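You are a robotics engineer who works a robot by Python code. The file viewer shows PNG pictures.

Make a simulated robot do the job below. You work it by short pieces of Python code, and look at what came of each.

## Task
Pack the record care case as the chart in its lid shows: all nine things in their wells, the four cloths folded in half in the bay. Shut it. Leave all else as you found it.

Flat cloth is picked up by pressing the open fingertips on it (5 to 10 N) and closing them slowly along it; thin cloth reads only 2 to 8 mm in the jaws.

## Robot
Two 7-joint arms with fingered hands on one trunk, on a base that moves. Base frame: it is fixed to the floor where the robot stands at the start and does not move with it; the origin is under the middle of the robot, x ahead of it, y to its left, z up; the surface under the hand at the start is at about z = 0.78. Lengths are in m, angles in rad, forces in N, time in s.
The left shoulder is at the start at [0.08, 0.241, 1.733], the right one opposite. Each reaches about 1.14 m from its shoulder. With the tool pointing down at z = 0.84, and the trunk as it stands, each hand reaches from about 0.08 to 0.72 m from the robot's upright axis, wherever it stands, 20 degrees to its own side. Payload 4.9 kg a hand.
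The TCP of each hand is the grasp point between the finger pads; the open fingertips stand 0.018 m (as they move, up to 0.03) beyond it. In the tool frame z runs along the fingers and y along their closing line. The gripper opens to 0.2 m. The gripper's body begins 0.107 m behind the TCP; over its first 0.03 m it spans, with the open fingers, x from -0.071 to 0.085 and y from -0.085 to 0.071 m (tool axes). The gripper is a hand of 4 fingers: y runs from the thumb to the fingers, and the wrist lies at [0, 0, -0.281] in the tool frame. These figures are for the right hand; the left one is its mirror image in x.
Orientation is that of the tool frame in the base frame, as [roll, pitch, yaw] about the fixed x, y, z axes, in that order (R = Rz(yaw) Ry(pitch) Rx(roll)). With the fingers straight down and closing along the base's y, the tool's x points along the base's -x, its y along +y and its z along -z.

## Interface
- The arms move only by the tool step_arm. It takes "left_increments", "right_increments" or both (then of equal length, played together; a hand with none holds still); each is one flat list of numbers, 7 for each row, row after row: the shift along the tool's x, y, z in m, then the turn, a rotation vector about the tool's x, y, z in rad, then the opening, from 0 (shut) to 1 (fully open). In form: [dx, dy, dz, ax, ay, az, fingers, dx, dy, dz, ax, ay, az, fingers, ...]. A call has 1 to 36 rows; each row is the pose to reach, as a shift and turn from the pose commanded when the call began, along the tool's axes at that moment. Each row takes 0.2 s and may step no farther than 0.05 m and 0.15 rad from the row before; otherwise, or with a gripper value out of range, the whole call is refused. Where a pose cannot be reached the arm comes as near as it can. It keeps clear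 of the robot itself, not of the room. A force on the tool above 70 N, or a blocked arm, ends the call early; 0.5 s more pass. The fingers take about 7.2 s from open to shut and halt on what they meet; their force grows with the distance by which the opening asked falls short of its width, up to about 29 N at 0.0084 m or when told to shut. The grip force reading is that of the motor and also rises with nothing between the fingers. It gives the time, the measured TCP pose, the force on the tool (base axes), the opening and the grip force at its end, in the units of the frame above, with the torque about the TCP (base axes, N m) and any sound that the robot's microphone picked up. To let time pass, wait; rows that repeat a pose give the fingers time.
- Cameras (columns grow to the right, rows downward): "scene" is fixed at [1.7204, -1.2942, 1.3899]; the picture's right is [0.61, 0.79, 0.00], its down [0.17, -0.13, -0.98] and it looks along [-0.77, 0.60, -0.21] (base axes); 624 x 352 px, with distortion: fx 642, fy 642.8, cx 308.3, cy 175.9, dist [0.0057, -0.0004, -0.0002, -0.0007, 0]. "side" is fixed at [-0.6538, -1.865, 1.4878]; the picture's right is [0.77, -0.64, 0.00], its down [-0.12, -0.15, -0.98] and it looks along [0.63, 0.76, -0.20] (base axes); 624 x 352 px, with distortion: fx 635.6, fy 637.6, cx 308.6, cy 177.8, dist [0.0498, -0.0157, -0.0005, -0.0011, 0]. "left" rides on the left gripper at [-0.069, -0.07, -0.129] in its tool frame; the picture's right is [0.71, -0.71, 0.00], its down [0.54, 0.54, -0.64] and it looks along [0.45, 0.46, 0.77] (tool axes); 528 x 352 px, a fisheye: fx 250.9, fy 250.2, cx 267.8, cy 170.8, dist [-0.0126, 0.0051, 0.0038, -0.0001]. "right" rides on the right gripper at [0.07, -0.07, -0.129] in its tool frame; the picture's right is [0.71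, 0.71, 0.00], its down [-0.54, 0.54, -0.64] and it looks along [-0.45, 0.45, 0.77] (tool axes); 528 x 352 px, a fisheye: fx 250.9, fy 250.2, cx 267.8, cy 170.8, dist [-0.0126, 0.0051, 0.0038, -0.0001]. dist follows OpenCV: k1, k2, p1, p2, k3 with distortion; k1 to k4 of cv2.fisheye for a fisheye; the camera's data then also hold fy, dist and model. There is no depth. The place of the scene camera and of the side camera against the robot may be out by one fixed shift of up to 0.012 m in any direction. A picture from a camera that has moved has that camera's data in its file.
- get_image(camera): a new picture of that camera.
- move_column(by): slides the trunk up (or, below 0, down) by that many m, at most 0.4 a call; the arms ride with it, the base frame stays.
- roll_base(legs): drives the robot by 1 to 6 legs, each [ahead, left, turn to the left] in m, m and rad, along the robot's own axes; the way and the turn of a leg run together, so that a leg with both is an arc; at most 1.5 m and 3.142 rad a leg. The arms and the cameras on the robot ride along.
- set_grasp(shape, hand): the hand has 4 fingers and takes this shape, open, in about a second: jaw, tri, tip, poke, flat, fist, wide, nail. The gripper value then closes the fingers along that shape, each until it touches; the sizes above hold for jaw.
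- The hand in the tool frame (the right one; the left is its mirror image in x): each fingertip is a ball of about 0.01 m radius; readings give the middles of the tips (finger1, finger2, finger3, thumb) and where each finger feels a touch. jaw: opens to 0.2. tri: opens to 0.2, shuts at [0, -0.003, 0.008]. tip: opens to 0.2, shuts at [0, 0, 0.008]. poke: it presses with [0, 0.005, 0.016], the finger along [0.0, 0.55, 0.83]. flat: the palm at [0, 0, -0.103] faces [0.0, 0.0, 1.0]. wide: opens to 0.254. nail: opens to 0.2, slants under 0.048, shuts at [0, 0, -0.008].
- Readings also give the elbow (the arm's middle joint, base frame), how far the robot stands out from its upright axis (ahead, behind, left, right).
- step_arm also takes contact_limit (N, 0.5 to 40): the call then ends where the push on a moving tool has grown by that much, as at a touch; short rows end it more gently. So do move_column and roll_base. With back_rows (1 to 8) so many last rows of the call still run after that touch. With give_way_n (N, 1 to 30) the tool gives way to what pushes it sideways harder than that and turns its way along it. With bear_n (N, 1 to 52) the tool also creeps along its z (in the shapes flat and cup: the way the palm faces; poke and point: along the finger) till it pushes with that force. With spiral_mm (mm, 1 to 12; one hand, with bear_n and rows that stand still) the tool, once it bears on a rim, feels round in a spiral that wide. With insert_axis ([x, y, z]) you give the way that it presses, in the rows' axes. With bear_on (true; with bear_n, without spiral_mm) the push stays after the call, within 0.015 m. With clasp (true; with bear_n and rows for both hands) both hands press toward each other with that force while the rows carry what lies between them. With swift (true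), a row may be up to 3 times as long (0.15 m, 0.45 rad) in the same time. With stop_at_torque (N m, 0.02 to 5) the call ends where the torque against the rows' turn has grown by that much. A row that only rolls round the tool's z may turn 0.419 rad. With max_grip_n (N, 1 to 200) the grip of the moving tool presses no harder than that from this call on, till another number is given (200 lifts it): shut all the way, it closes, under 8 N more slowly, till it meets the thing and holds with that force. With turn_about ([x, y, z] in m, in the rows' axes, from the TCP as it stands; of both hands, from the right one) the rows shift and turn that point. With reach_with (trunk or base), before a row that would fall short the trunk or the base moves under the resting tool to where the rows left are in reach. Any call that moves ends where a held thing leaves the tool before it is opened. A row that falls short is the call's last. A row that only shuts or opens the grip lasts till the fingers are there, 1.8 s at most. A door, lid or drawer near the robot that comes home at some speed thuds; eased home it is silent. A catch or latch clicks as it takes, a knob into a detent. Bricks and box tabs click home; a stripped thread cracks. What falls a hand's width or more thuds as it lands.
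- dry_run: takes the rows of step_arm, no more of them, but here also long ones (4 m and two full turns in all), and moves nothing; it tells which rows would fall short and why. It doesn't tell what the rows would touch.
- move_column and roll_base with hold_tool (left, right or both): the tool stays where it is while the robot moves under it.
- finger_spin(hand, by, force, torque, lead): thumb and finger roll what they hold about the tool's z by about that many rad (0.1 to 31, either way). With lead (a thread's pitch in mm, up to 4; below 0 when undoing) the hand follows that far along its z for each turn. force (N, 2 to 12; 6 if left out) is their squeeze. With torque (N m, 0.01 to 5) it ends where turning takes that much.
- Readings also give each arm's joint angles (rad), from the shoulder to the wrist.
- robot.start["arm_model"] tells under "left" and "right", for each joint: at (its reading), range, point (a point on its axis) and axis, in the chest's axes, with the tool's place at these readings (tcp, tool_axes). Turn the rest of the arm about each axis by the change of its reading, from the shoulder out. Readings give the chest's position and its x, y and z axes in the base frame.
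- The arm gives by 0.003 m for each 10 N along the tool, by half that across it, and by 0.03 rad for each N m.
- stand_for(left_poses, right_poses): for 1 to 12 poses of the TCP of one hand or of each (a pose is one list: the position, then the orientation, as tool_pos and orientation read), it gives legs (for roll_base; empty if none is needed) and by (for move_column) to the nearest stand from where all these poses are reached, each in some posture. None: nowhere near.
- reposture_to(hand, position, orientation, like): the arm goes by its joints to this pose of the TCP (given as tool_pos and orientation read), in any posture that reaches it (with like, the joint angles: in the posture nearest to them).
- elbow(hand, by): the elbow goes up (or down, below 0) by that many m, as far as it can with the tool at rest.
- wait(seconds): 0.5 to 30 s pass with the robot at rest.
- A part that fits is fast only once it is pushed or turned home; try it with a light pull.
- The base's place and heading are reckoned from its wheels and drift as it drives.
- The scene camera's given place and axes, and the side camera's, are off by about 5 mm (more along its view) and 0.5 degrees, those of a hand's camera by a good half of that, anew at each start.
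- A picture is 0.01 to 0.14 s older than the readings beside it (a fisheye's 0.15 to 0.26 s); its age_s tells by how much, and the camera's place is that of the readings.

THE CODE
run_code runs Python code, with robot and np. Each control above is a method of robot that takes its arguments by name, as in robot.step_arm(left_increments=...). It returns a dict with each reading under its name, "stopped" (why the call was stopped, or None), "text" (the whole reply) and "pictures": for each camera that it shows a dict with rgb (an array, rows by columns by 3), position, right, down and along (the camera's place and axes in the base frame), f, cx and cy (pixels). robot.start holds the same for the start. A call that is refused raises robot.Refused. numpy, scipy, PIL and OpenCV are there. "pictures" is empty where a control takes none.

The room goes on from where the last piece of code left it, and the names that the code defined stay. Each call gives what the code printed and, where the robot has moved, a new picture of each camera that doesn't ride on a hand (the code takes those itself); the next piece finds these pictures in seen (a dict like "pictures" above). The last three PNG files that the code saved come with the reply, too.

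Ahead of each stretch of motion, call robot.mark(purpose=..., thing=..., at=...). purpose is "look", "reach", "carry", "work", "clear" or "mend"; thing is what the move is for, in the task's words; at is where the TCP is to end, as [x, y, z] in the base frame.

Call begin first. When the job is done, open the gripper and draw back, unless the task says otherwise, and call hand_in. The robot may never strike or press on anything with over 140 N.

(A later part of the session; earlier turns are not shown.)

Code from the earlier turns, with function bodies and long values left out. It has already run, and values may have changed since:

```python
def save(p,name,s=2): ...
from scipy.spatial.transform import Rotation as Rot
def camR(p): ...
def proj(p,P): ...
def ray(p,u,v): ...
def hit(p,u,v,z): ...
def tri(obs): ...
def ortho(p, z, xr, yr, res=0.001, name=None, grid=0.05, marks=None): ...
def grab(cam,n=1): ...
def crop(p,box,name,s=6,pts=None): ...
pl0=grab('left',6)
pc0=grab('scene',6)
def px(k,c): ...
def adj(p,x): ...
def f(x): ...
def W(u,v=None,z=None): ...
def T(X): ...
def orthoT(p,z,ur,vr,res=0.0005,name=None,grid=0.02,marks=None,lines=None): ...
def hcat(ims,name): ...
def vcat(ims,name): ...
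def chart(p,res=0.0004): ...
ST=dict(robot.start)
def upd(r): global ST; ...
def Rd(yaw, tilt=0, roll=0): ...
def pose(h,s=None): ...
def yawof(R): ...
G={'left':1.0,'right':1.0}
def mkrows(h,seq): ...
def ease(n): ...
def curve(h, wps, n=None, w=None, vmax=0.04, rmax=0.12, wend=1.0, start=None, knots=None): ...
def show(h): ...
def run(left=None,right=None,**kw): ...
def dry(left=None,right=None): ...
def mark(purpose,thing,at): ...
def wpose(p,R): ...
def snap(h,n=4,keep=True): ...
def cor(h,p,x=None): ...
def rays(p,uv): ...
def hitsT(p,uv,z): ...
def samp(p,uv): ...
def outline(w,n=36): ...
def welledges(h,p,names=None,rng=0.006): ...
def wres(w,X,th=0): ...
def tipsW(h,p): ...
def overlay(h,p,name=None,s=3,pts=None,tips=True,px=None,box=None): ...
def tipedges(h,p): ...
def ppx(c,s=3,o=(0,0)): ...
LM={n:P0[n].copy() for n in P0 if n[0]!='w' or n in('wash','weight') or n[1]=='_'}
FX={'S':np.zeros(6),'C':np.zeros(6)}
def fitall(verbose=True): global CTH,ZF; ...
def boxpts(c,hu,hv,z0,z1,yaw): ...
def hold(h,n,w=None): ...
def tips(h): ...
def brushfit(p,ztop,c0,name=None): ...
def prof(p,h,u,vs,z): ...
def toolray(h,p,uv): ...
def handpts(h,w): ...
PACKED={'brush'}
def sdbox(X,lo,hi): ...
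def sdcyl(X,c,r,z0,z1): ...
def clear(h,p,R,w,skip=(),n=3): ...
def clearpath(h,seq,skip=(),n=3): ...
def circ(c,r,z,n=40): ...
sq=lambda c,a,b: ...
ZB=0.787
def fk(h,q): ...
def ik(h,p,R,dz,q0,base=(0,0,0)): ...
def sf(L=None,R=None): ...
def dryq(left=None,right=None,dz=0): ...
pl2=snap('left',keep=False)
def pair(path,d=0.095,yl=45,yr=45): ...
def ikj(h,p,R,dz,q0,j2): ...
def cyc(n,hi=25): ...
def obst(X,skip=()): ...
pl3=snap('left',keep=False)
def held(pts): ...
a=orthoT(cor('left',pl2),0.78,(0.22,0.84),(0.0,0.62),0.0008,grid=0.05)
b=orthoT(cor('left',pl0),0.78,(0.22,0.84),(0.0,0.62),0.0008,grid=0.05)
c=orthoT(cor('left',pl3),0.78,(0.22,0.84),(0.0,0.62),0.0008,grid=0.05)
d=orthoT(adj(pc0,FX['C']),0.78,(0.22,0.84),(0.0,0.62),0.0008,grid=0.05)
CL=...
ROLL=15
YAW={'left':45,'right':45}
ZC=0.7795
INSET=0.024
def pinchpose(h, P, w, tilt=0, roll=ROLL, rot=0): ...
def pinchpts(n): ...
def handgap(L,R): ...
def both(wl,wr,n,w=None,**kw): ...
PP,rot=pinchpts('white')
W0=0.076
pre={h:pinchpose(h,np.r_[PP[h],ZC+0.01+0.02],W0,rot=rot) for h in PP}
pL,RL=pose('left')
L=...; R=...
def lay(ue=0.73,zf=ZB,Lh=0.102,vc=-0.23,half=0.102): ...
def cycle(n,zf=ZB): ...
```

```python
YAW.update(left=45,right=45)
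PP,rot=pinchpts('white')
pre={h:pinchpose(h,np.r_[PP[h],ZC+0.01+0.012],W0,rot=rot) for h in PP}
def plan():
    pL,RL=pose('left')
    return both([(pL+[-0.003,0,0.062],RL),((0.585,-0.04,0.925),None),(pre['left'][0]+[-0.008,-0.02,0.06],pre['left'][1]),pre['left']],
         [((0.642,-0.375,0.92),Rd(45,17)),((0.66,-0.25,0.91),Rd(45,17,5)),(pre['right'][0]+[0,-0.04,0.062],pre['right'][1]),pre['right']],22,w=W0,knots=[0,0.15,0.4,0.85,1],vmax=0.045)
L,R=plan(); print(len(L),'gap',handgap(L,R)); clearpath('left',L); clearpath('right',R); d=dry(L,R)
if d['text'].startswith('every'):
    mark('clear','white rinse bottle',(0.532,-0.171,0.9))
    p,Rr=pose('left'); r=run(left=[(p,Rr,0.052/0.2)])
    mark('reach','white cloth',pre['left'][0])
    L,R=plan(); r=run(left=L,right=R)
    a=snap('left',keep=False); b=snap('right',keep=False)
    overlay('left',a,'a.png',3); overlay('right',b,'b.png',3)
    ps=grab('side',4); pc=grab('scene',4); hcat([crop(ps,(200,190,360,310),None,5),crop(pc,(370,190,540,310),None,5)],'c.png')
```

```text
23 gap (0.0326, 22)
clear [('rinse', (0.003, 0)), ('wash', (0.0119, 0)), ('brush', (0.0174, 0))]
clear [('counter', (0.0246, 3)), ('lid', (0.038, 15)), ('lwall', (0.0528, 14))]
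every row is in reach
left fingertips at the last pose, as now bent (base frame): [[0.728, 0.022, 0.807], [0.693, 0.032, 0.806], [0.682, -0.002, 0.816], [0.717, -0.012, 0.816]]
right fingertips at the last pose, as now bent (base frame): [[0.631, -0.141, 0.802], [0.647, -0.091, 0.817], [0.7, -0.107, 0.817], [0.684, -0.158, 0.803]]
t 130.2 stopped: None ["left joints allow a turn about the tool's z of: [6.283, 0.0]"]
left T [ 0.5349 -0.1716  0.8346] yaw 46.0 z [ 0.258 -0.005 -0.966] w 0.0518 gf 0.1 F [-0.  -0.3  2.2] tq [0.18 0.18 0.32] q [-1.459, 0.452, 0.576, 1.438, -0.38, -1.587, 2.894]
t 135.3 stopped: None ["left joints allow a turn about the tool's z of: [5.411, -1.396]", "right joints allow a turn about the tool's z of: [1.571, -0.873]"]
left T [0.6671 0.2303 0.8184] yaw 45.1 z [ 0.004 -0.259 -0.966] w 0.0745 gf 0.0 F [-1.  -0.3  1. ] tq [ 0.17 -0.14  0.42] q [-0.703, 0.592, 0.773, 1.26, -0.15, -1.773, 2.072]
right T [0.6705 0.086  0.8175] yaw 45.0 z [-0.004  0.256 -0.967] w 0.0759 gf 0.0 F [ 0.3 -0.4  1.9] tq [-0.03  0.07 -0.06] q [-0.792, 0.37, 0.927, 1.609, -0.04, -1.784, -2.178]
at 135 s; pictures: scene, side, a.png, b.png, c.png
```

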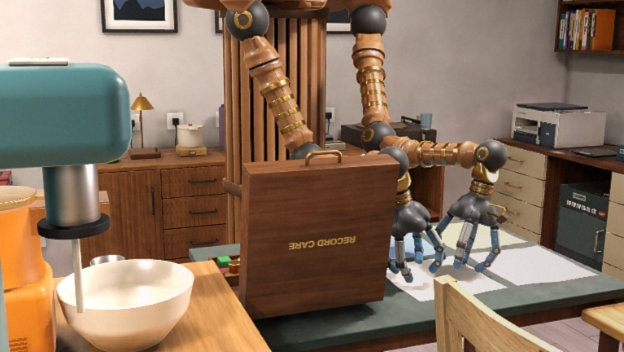

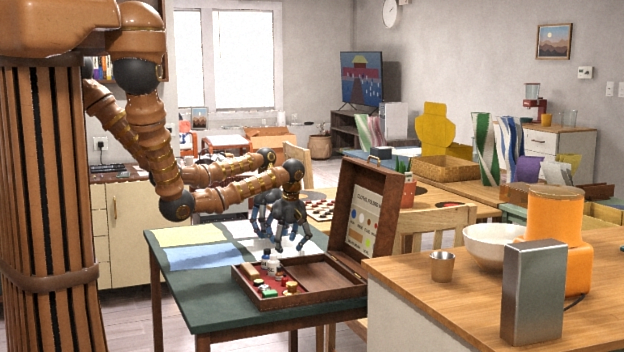

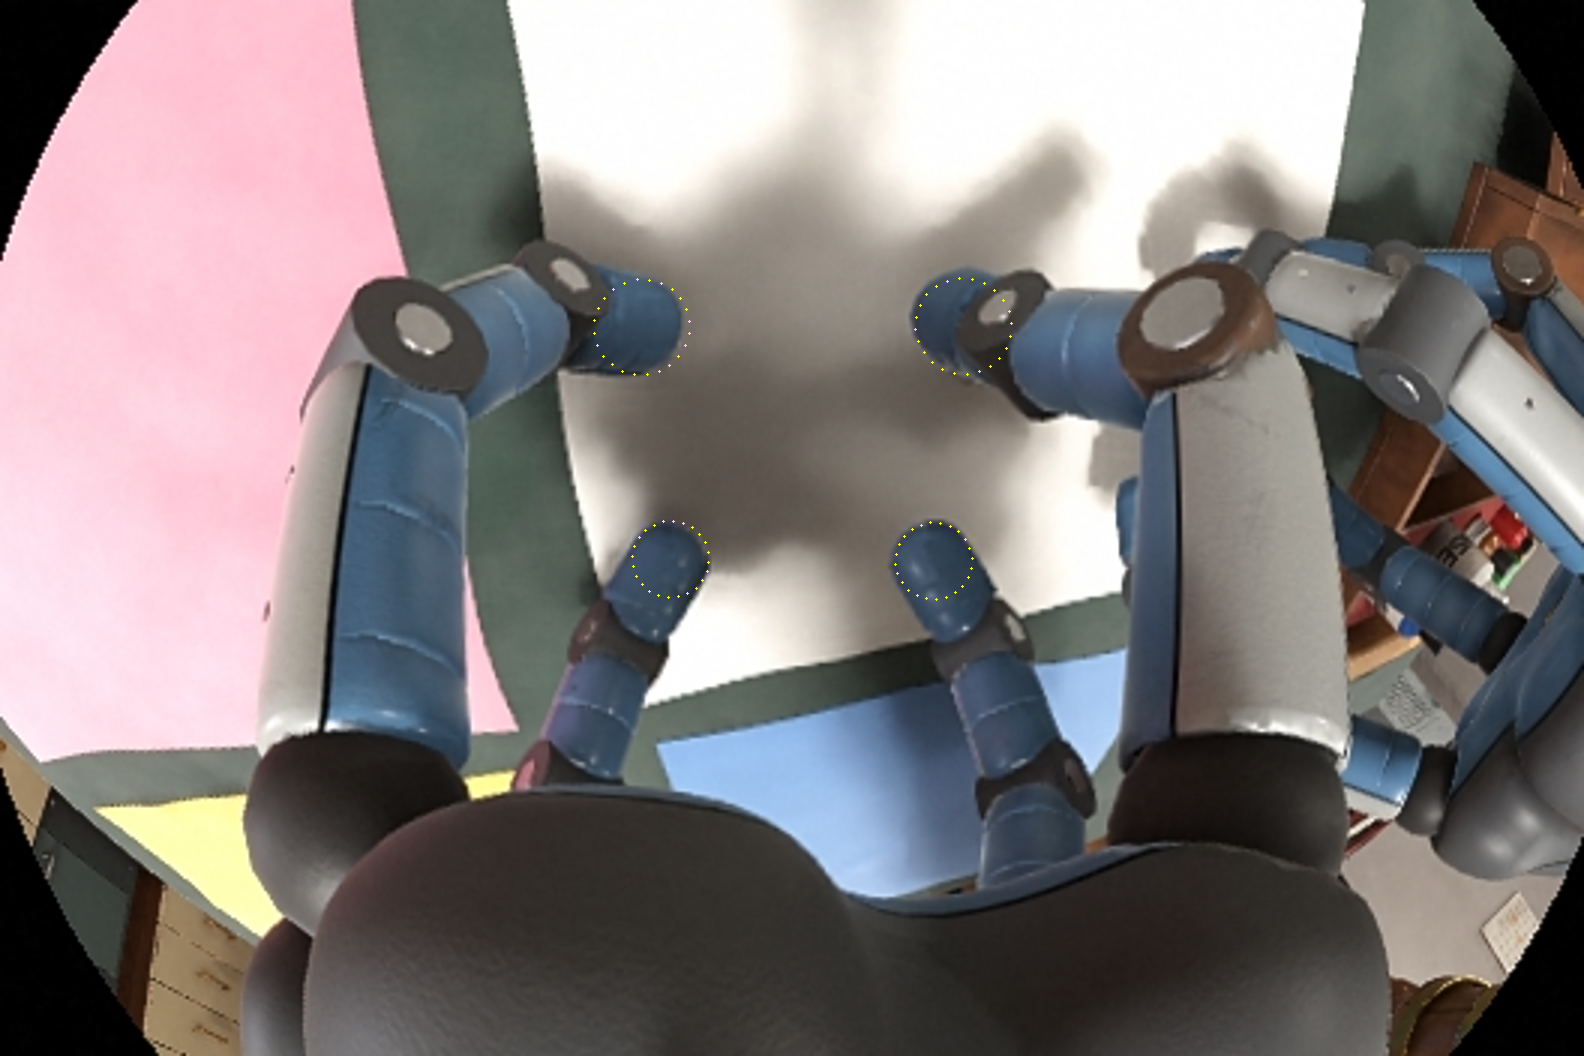

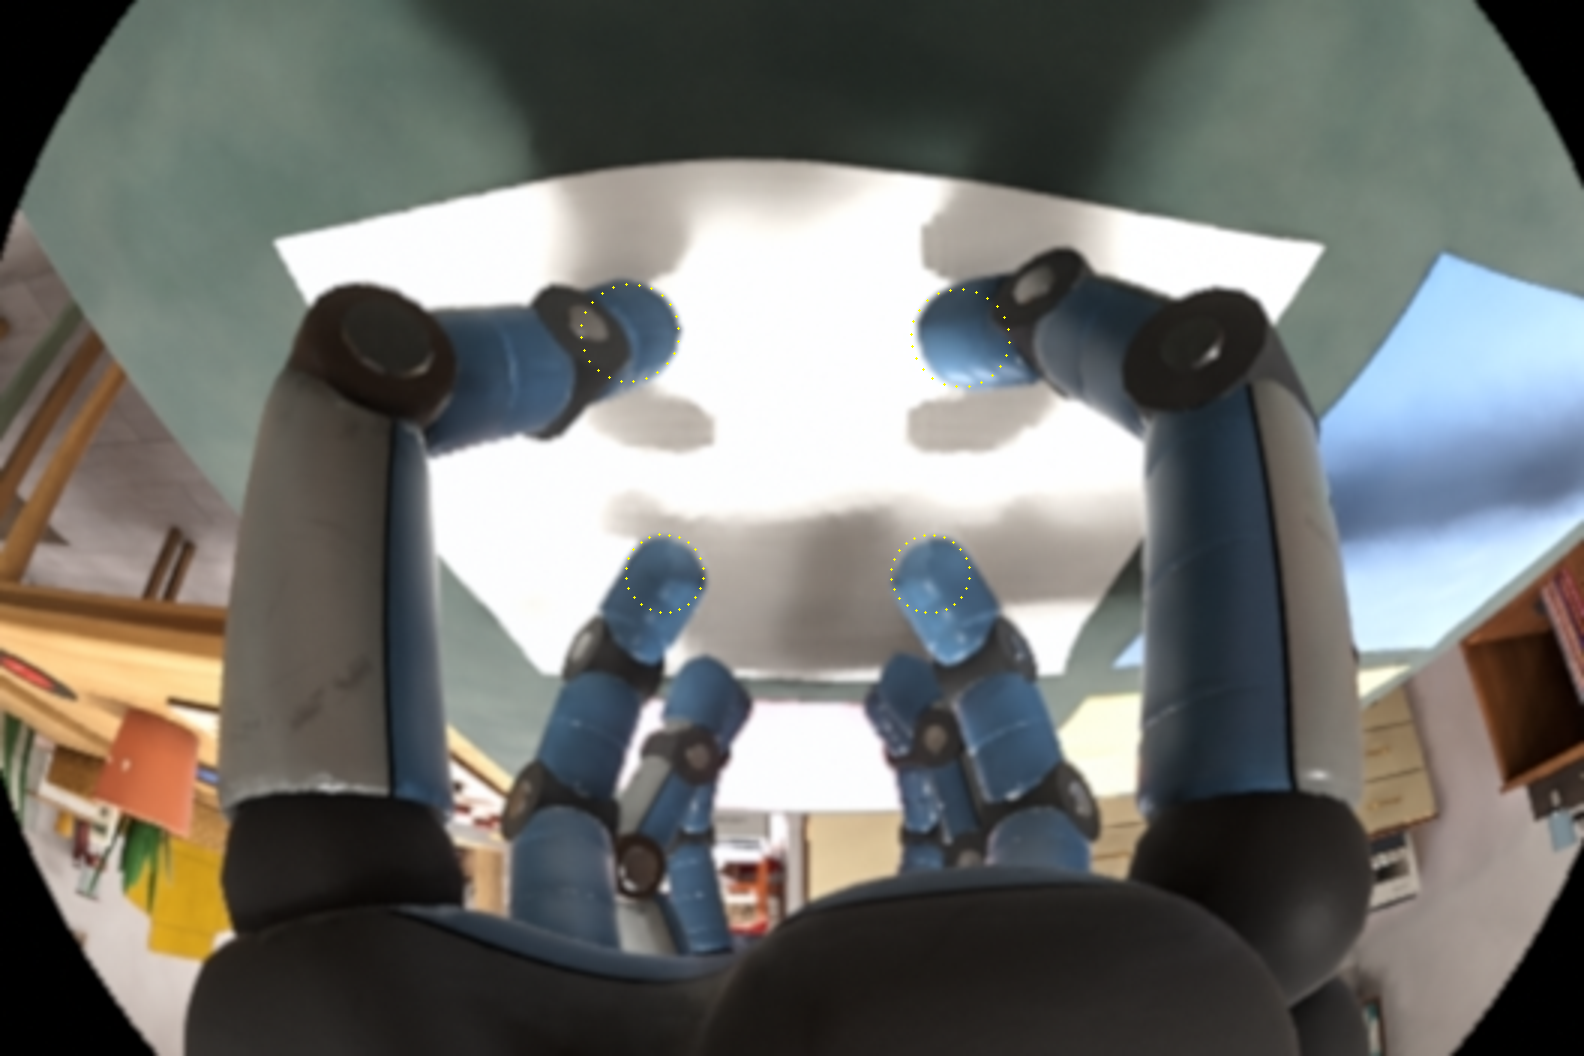

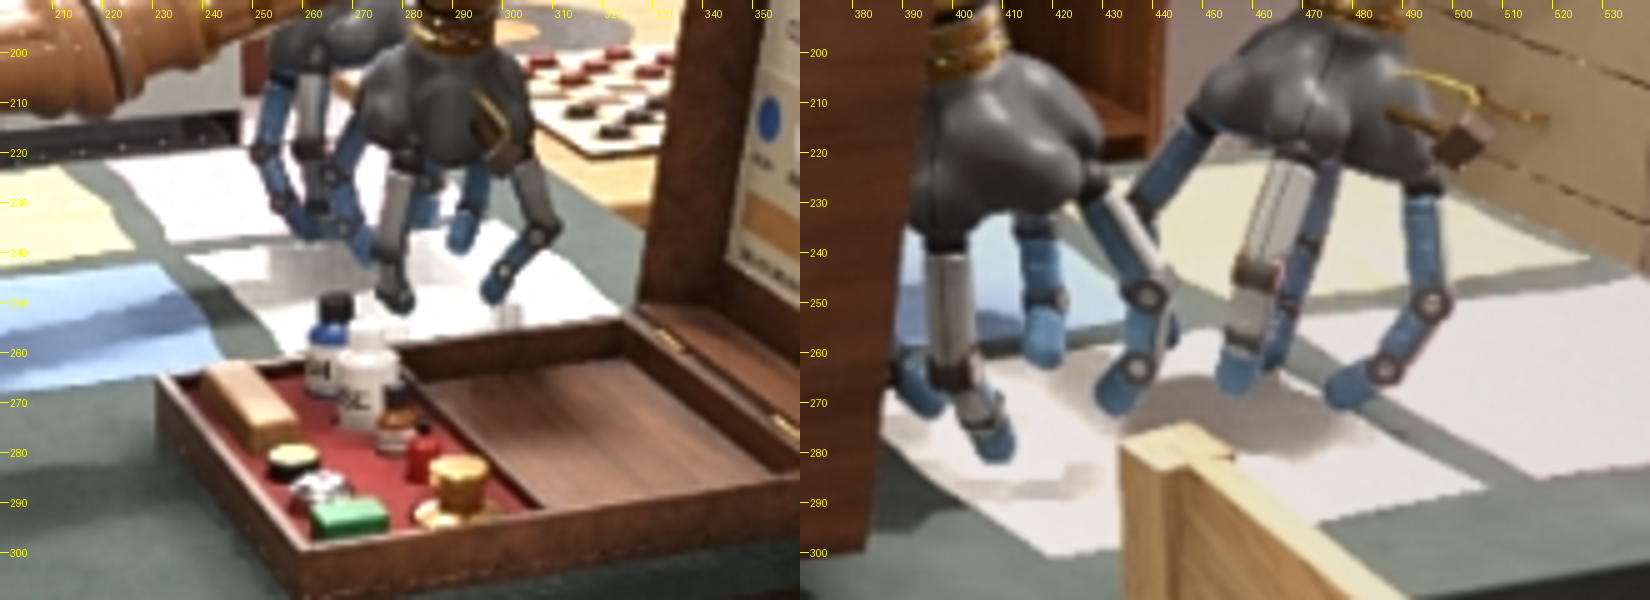

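```python
mark('work','white cloth',pre['left'][0]-[0,0,0.012])
def pressrows(PP,rot,n=6,z0=ZC+0.01+0.012):
    out={}
    for h,sg in(('left',1),('right',-1)):
        p,Rr=pinchpose(h,np.r_[PP[h][0],PP[h][1]+sg*0.002,z0-0.004],W0,rot=rot); out[h]=[(p,Rr,W0/0.2)]*n
    return out
o=pressrows(PP,rot)
r=run(left=o['left'],right=o['right'],bear_n=7,max_grip_n=20)
for h in('left','right'): print(tips(h).round(4), ST.get(h+'_mean force'))
```

```text
t 137.0 stopped: None ['left_touch: [-, [-0.0053, 0.0478, 0.0203], -, -]', "left joints allow a turn about the tool's z of: [5.411, -1.396]", "right joints allow a turn about the tool's z of: [1.745, -0.873]"]
left T [0.669  0.2298 0.8088] yaw 45.2 z [ 0.004 -0.256 -0.967] w 0.0745 gf 0.0 F [-2.2  0.2  2.1] tq [ 0.06 -0.35  0.35] q [-0.696, 0.593, 0.771, 1.232, -0.152, -1.747, 2.072]
right T [0.6718 0.0839 0.8101] yaw 44.9 z [-0.003  0.264 -0.964] w 0.0759 gf 0.1 F [ 0.2 -0.4  1.9] tq [-0.08 -0.02 -0.09] q [-0.787, 0.365, 0.93, 1.597, -0.028, -1.765, -2.183]
tips [[-0.0464, -0.0007, 0.0084], [0.0002, 0.0476, 0.0084], [0.0484, -0.0006, 0.0084], [0.0005, -0.0478, 0.0077]]
[[0.7017 0.2595 0.7924]
 [0.6346 0.2593 0.7921]
 [0.636  0.1935 0.8096]
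 [0.7032 0.1955 0.8101]] [-1.84, 0.51, 1.39]
tips [[0.0465, 0.0003, 0.0079], [0.0, 0.0475, 0.0076], [-0.0481, -0.0002, 0.0081], [0.0001, -0.0477, 0.0085]]
[[0.6393 0.054  0.7938]
 [0.6377 0.1178 0.8116]
 [0.7054 0.1193 0.8113]
 [0.706  0.0541 0.793 ]] [0.07, -0.56, 1.94]
at 137 s; pictures: scene, side
```

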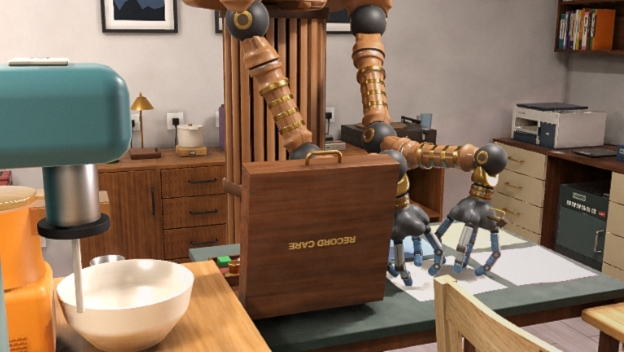

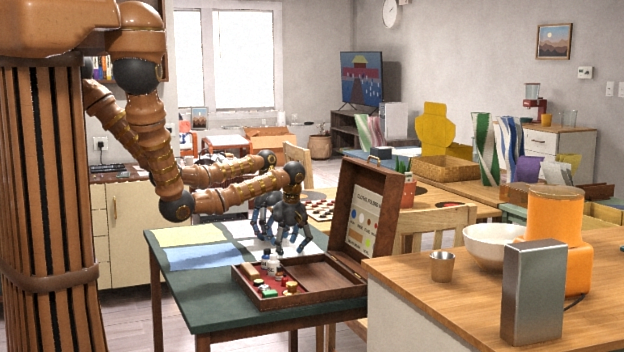

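```python
o={}
for h,dzz in(('left',-0.003),('right',-0.0042)):
    p,Rr=pose(h); o[h]=[(p+[0,0,dzz],Rr,W0/0.2)]*7
r=run(left=o['left'],right=o['right'],bear_n=7)
for h in('left','right'): print(tips(h).round(4), ST.get(h+'_mean force'))
```

```text
t 138.9 stopped: None ['left_touch: [[-0.0463, 0.0054, 0.0193], [-0.0062, 0.0464, 0.0186], -, -]', 'right_touch: [-, -, -, [0.0063, -0.05, 0.0191]]', "left joints allow a turn about the tool's z of: [5.411, -1.396]", "right joints allow a turn about the tool's z of: [1.745, -0.873]"]
left T [0.669  0.2293 0.808 ] yaw 45.2 z [ 0.005 -0.251 -0.968] w 0.0752 gf 0.1 F [-2.3  1.   8.7] tq [ 0.43 -0.16  0.32] q [-0.698, 0.592, 0.768, 1.229, -0.155, -1.742, 2.075]
right T [0.6721 0.0841 0.8081] yaw 44.9 z [-0.002  0.258 -0.966] w 0.0752 gf 0.0 F [-0.3  0.   5.8] tq [-0.13 -0.2  -0.1 ] q [-0.782, 0.365, 0.923, 1.588, -0.033, -1.759, -2.182]
tips [[-0.0464, -0.0007, 0.0084], [-0.0003, 0.0469, 0.008], [0.0484, -0.0006, 0.0084], [0.0005, -0.0478, 0.0077]]
[[0.7017 0.2592 0.7918]
 [0.6354 0.259  0.7919]
 [0.6359 0.193  0.8085]
 [0.7031 0.195  0.8091]] [-1.85, 1.72, 7.2]
tips [[0.0478, -0.0002, 0.0079], [0.0, 0.0475, 0.0076], [-0.0481, -0.0002, 0.0081], [0.0001, -0.0477, 0.0085]]
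[[0.639  0.0528 0.7916]
 [0.638  0.118  0.8093]
 [0.7057 0.1194 0.8091]
 [0.7063 0.0542 0.7913]] [-0.41, -0.83, 6.75]
at 139 s; pictures: scene, side
```

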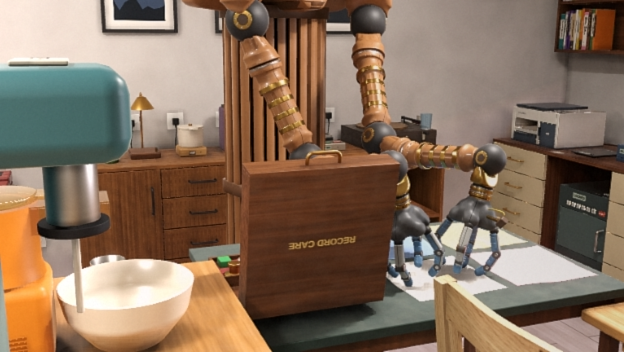

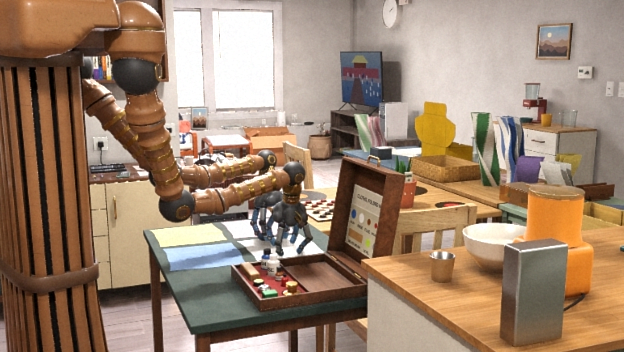

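```python
p,Rr=pose('right'); Rn=Rot.from_euler('y',-np.radians(0.7)).as_matrix()@Rr
r=run(left=hold('left',4),right=[(p+[0,0,-0.0003],Rn,W0/0.2)]*4,bear_n=8)
for h in('left','right'): print(tips(h).round(4), ST.get(h+'_mean force'))
```

```text
t 140.2 stopped: None ['left_touch: [[-0.0466, 0.0056, 0.0203], [-0.006, 0.0453, 0.02], -, -]', 'right_touch: [[0.0463, -0.0045, 0.0186], -, -, [0.0058, -0.0511, 0.0184]]', "left joints allow a turn about the tool's z of: [5.411, -1.396]", "right joints allow a turn about the tool's z of: [1.745, -0.873]"]
left T [0.6692 0.229  0.8085] yaw 45.2 z [ 0.005 -0.251 -0.968] w 0.0752 gf 0.0 F [-1.3  0.3  7.1] tq [ 0.41 -0.1   0.31] q [-0.696, 0.593, 0.768, 1.227, -0.155, -1.742, 2.075]
right T [0.6717 0.0839 0.808 ] yaw 45.0 z [ 0.009  0.257 -0.966] w 0.0759 gf 0.0 F [-1.6 -0.8  9.4] tq [-0.41  0.11 -0.13] q [-0.789, 0.358, 0.922, 1.595, -0.031, -1.752, -2.176]
tips [[-0.0479, -0.0001, 0.0082], [-0.0003, 0.0469, 0.008], [0.0484, -0.0006, 0.0084], [0.0005, -0.0478, 0.0077]]
[[0.7025 0.2603 0.7921]
 [0.6357 0.2586 0.7924]
 [0.6361 0.1927 0.809 ]
 [0.7033 0.1947 0.8096]] [-1.65, 1.15, 7.98]
tips [[0.0462, -0.0001, 0.0074], [0.0, 0.0475, 0.0076], [-0.0481, -0.0002, 0.0081], [-0.0001, -0.0485, 0.008]]
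[[0.6397 0.0536 0.792 ]
 [0.6375 0.1177 0.8088]
 [0.7052 0.1192 0.8093]
 [0.7067 0.0534 0.7919]] [-1.6, -0.37, 8.8]
at 140 s; pictures: scene, side
```

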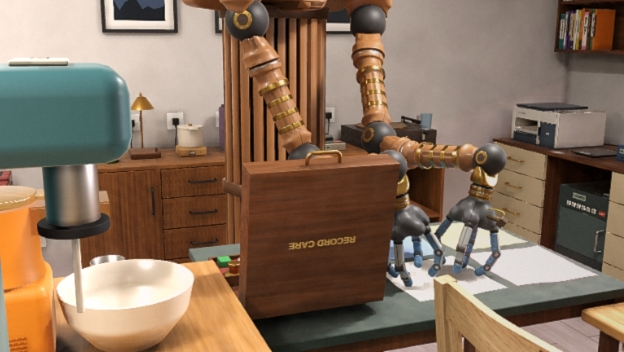

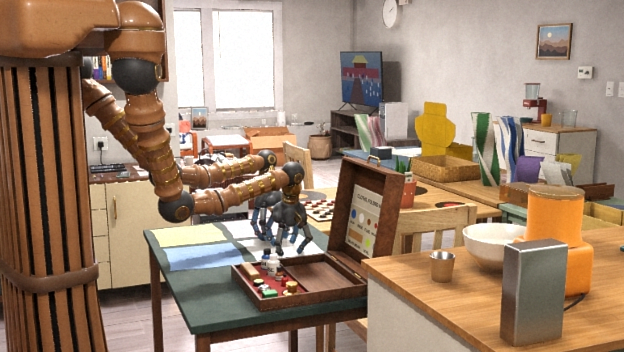

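```python
def closerows(h,ws,w0):
    p,Rr=pose(h); sg=1 if h=='left' else -1
    eo=Rr@Rd(YAW[h]).T@np.array([0,sg,0.])
    return [(p+0.7071*(w0-max(w,0.008))/2*eo,Rr,w/0.2) for w in ws]
ws=np.arange(0.072,0.043,-0.004)
r=run(left=closerows('left',ws,W0),right=closerows('right',ws,W0),bear_n=8)
for h in('left','right'): print(tips(h).round(4))
def look(n=3):
    global la,ra,sa,ca
    la=snap('left',n,keep=False); ra=snap('right',n,keep=False); sa=grab('side',n); ca=grab('scene',n)
    overlay('left',la,'a.png',3,tips=False); overlay('right',ra,'b.png',3,tips=False)
look(); hcat([crop(sa,(200,190,360,310),None,5),crop(ca,(370,190,540,310),None,5)],'c.png')
```

```text
t 142.3 stopped: None ['left_touch: [[-0.0197, 0.0067, 0.0149], [-0.0055, 0.0202, 0.0151], -, -]', 'right_touch: [[0.0231, -0.0058, 0.0172], -, -, [0.0064, -0.0259, 0.0163]]', "left joints allow a turn about the tool's z of: [5.411, -1.396]", "right joints allow a turn about the tool's z of: [1.92, -0.873]"]
left T [0.6685 0.2379 0.7998] yaw 45.1 z [ 0.008 -0.258 -0.966] w 0.0427 gf 0.0 F [-0.9 -1.8  7.1] tq [ 0.26 -0.2   0.07] q [-0.677, 0.592, 0.771, 1.208, -0.15, -1.726, 2.056]
right T [0.6709 0.0752 0.8014] yaw 45.0 z [ 0.011  0.264 -0.964] w 0.0423 gf 0.0 F [-1.5  2.4  6.8] tq [-0.24 -0.14 -0.17] q [-0.784, 0.339, 0.927, 1.599, -0.009, -1.74, -2.187]
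tips [[-0.0232, -0.0001, 0.004], [-0.0002, 0.0232, 0.0044], [0.0283, -0.0002, 0.007], [-0.0003, -0.0308, 0.0083]]
[[0.6847 0.253  0.7918]
 [0.652  0.2525 0.7912]
 [0.649  0.2163 0.7982]
 [0.6909 0.2154 0.7974]]
tips [[0.0256, 0.0002, 0.0062], [-0.0002, 0.0291, 0.0071], [-0.0289, -0.0007, 0.0072], [0.0002, -0.0269, 0.0052]]
[[0.6531 0.0592 0.7904]
 [0.6501 0.0967 0.7997]
 [0.6915 0.0967 0.8   ]
 [0.6902 0.0584 0.7916]]
at 142 s; pictures: scene, side, a.png, b.png, c.png
```

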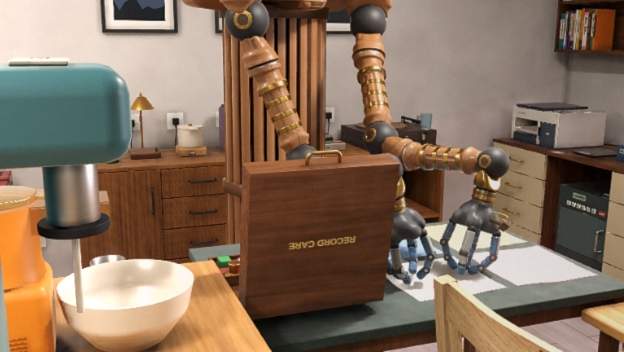

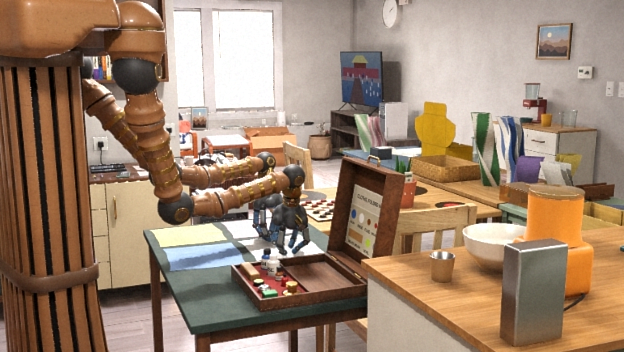

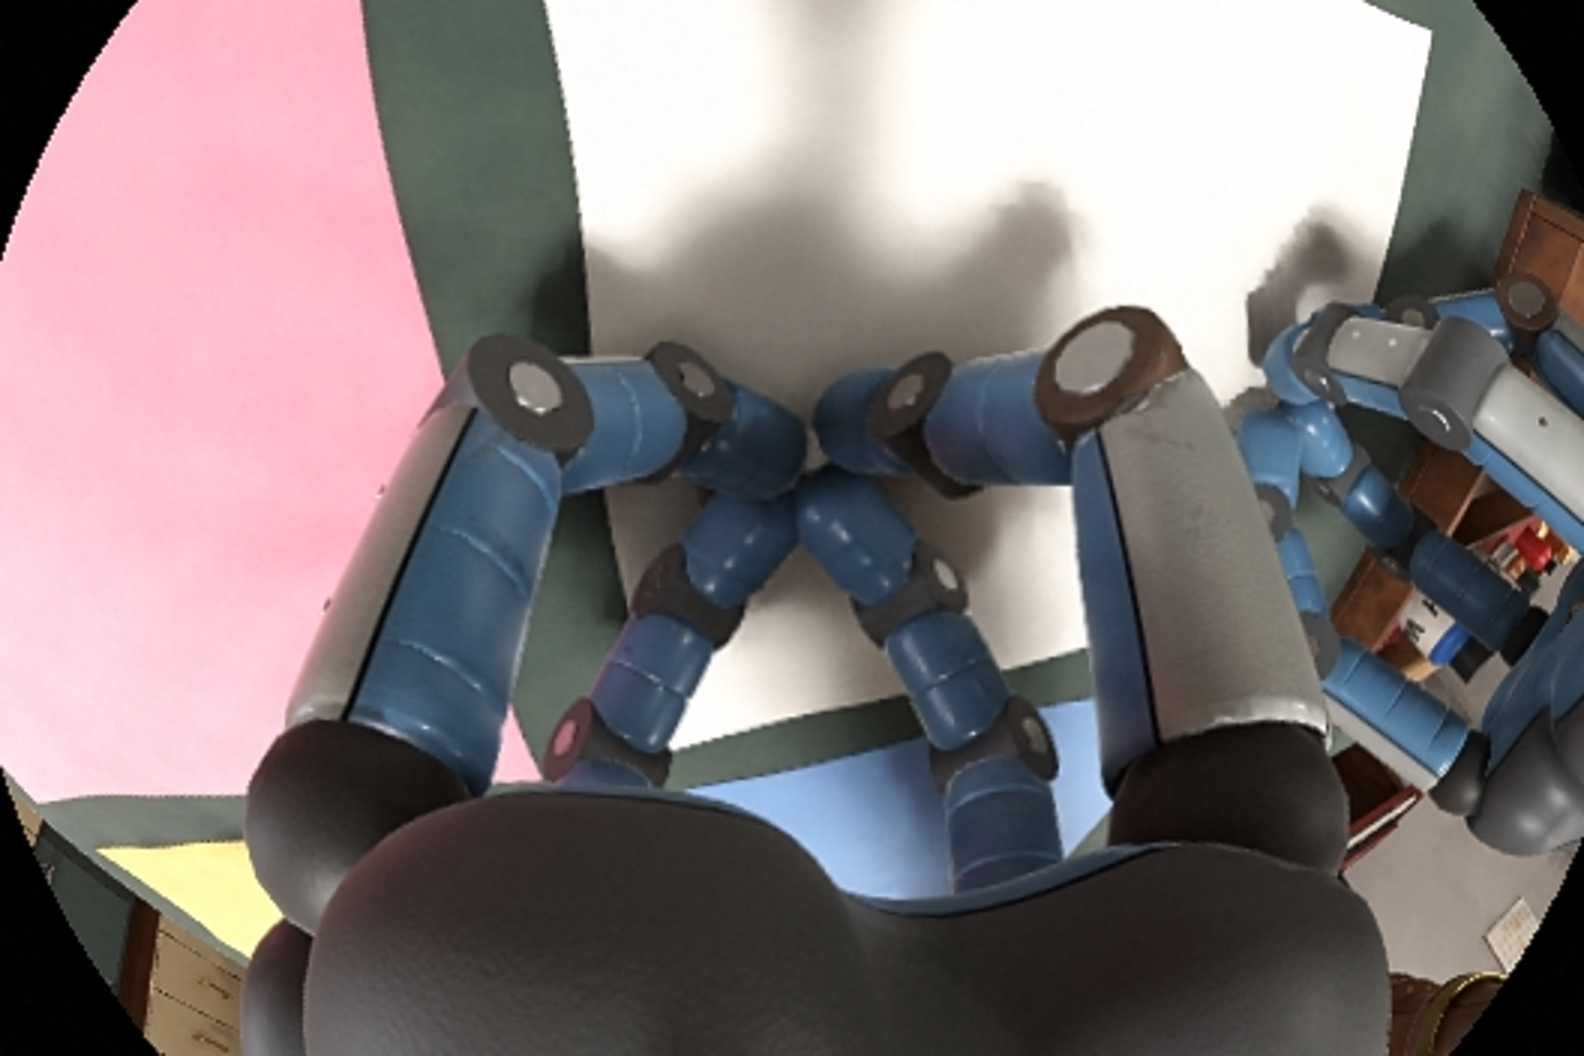

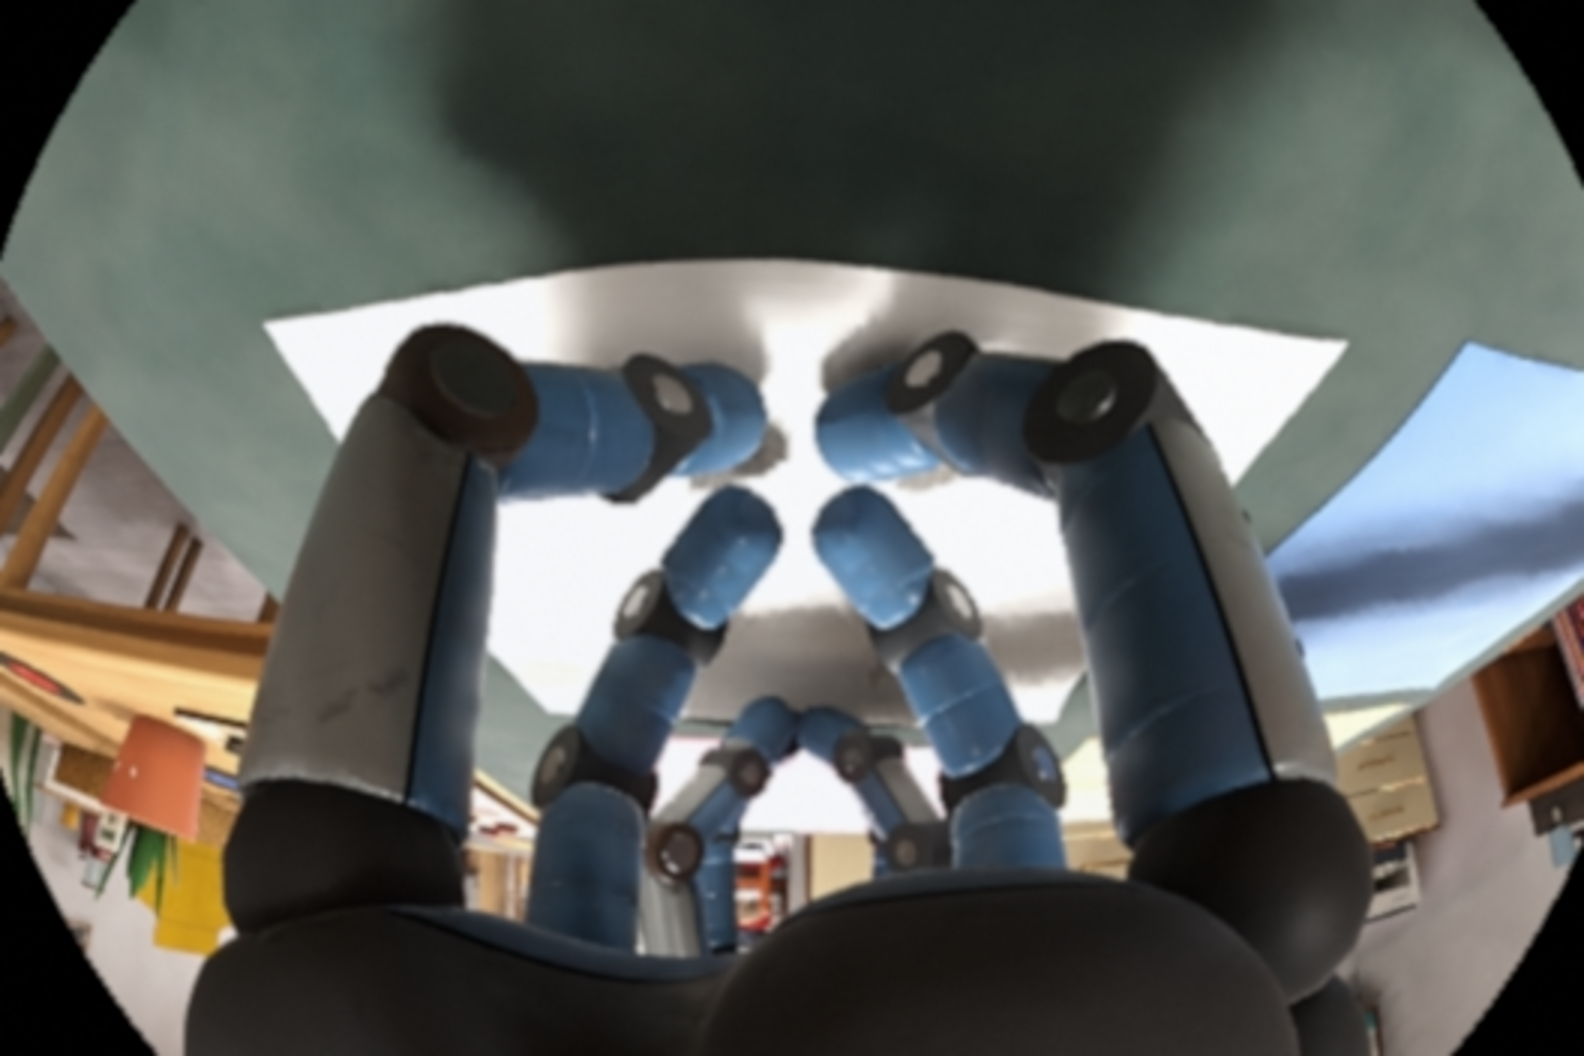

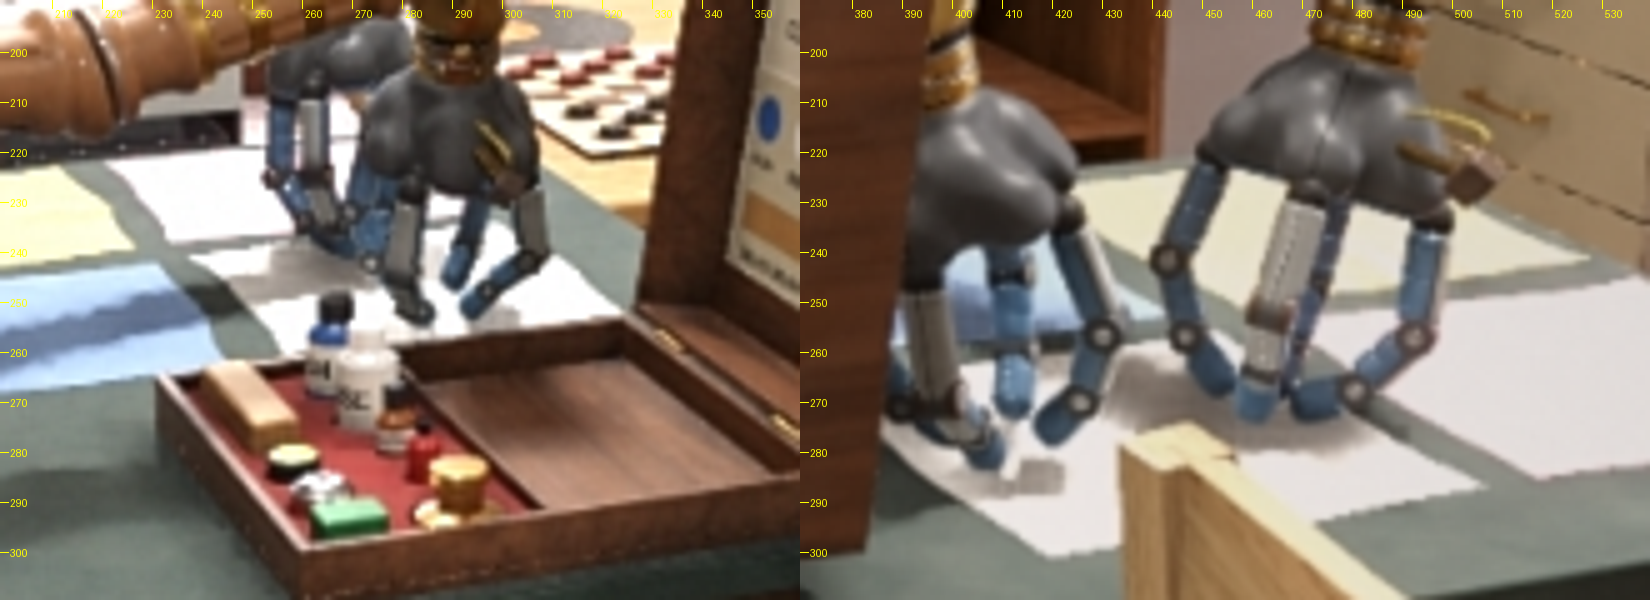

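```python
print('before',hitsT(cor('right',b),[ppx((273,241)),ppx((1325,246))],0.779).round(4))
print('now',hitsT(cor('right',ra),[ppx((264,324)),ppx((1348,342))],0.779).round(4))
hcat([orthoT(cor('right',b),0.779,(0.52,0.82),(0.0,0.32),0.0004,grid=0.02),orthoT(cor('right',ra),0.779,(0.52,0.82),(0.0,0.32),0.0004,grid=0.02)],'a.png')
print(r['text'])
```

```text
before [[0.7989 0.0366 0.779 ]
 [0.5432 0.0346 0.779 ]]
now [[0.8015 0.0404 0.779 ]
 [0.5385 0.0387 0.779 ]]
t: 142.3
left_tool_pos: [0.7093, 0.0197, 0.7998]
left_orientation: [-2.953, -0.181, -2.669]
left_contact_force: [-1.4, -1.4, 7.1]
left_torque: [0.19, -0.27, 0.07]
left_gripper_width: 0.0427
left_grasp_force: 0.0
left_shape: jaw
left_fingertips: [[-0.0232, -0.0001, 0.004], [-0.0002, 0.0232, 0.0044], [0.0283, -0.0002, 0.007], [-0.0003, -0.0308, 0.0083]]
left_touch: [[-0.0197, 0.0067, 0.0149], [-0.0055, 0.0202, 0.0151], -, -]
left_joint angles: [-0.677, 0.592, 0.771, 1.208, -0.15, -1.726, 2.056]
left_elbow: [0.312, 0.091, 1.079]
right_tool_pos: [0.6613, -0.1358, 0.8014]
right_orientation: [2.962, 0.199, -2.67]
right_contact_force: [-0.7, 2.8, 6.8]
right_torque: [-0.27, -0.06, -0.17]
right_gripper_width: 0.0423
right_grasp_force: 0.0
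right_shape: jaw
right_fingertips: [[0.0256, 0.0002, 0.0062], [-0.0002, 0.0291, 0.0071], [-0.0289, -0.0007, 0.0072], [0.0002, -0.0269, 0.0052]]
right_touch: [[0.0231, -0.0058, 0.0172], -, -, [0.0064, -0.0259, 0.0163]]
right_joint angles: [-0.784, 0.339, 0.927, 1.599, -0.009, -1.74, -2.187]
right_elbow: [0.225, -0.143, 1.02]
left joints allow a turn about the tool's z of: [5.411, -1.396]
right joints allow a turn about the tool's z of: [1.92, -0.873]
trunk travel left (down, up): [-0.451, 0.389]
robot x, y, heading: [0.0012, -0.0012, 0.003]
stands out: [0.84, 0.3, 0.35, 0.35]
chest position: [0.0046, -0.0003, 1.4334]
chest axes: [[1.0, 0.0, -0.0032], [0.0, 1.0, 0.0002], [0.0032, -0.0002, 1.0]]
at 142 s; pictures: a.png
```

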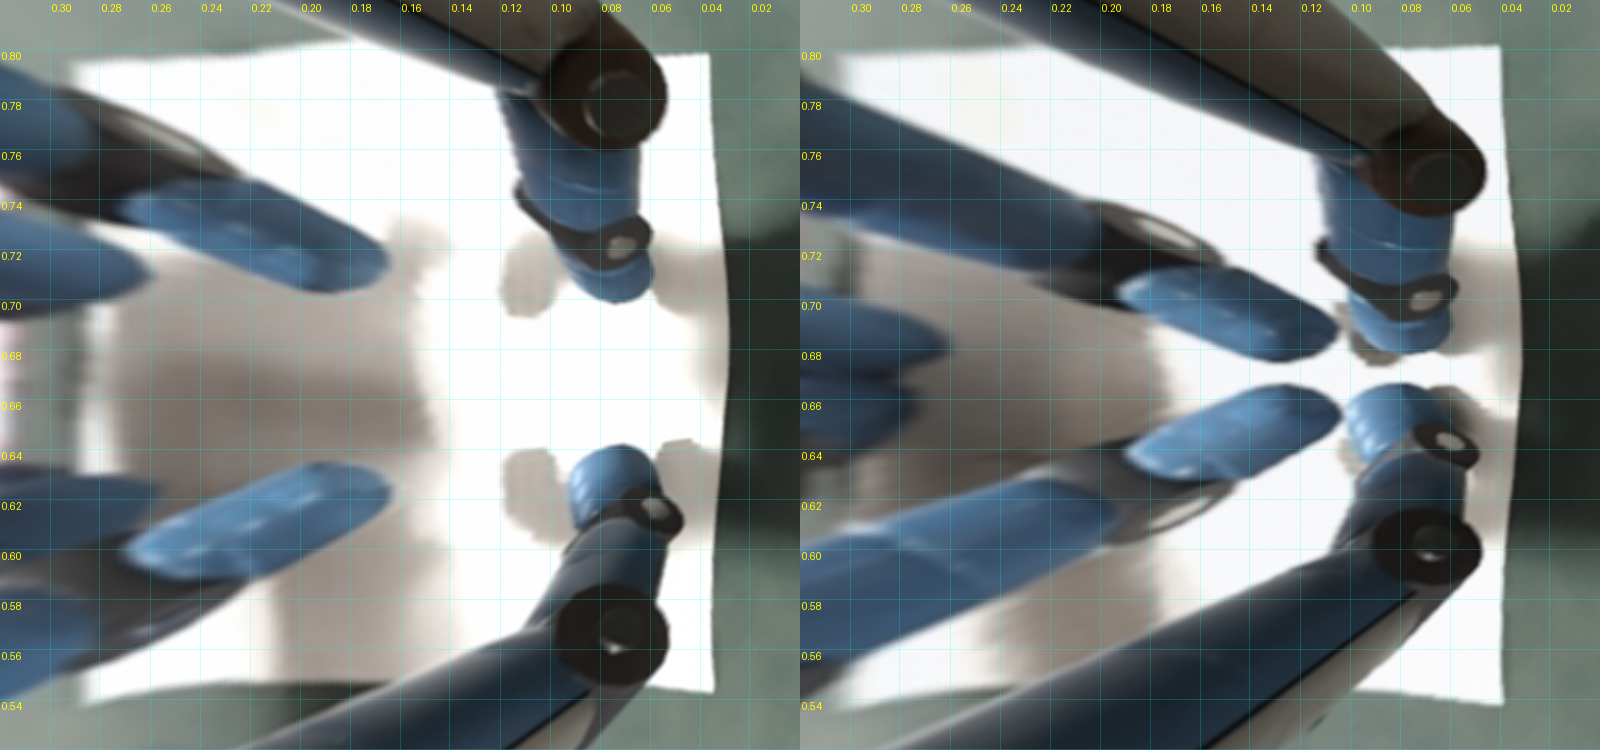

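```python
r=upd(robot.wait(seconds=0.5)); print([l for l in r['text'].split('\n') if 'touch' in l or 'mean' in l])
show('left'); show('right')
for h in('left','right'): print(tips(h).round(4))
look()
q=dict(ra); 
overlay('right',ra,'b.png',8,tips=False,box=(170,60,360,260)); overlay('left',la,'a.png',8,tips=False,box=(170,70,360,250))
print('now',hitsT(cor('right',ra),[ppx((264,324)),ppx((1348,342))],0.779).round(4))
orthoT(cor('right',ra),0.779,(0.52,0.82),(0.0,0.32),0.0004,'c.png',grid=0.02)
```

```text
['left_mean force: [-1.71, -1.94, 9.73]', 'left_touch: [[-0.0225, 0.0056, 0.0168], [-0.0052, 0.0236, 0.0172], -, -]', 'right_mean force: [-0.88, 3.81, 9.66]', 'right_touch: [[0.0272, -0.0049, 0.0175], -, -, [0.006, -0.029, 0.0189]]']
left T [0.6692 0.2375 0.8018] yaw 45.1 z [ 0.009 -0.257 -0.966] w 0.043 gf 0.0 F [-1.3 -3.2 12.1] tq [ 0.29 -0.08  0.12] q [-0.677, 0.595, 0.77, 1.206, -0.152, -1.726, 2.056]
right T [0.6716 0.0754 0.8029] yaw 45.0 z [ 0.014  0.264 -0.964] w 0.043 gf 0.1 F [-2.8  3.6 11.8] tq [-0.37 -0.18 -0.21] q [-0.78, 0.342, 0.925, 1.597, -0.012, -1.742, -2.187]
tips [[-0.0262, 0.0001, 0.0065], [-0.0004, 0.0259, 0.0057], [0.0322, 0.0005, 0.008], [-0.0009, -0.0326, 0.0073]]
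[[0.6873 0.2542 0.7908]
 [0.6509 0.2537 0.7914]
 [0.6465 0.2134 0.7997]
 [0.6933 0.2144 0.8006]]
tips [[0.0289, 0.0004, 0.0074], [-0.0001, 0.0322, 0.0076], [-0.0317, 0.0004, 0.0081], [-0.0004, -0.0284, 0.0072]]
[[0.6514 0.0576 0.7901]
 [0.6485 0.0991 0.8012]
 [0.6933 0.0998 0.8015]
 [0.6924 0.0585 0.7911]]
now [[0.8041 0.042  0.779 ]
 [0.5377 0.0401 0.779 ]]
at 143 s; pictures: scene, side, b.png, a.png, c.png
```

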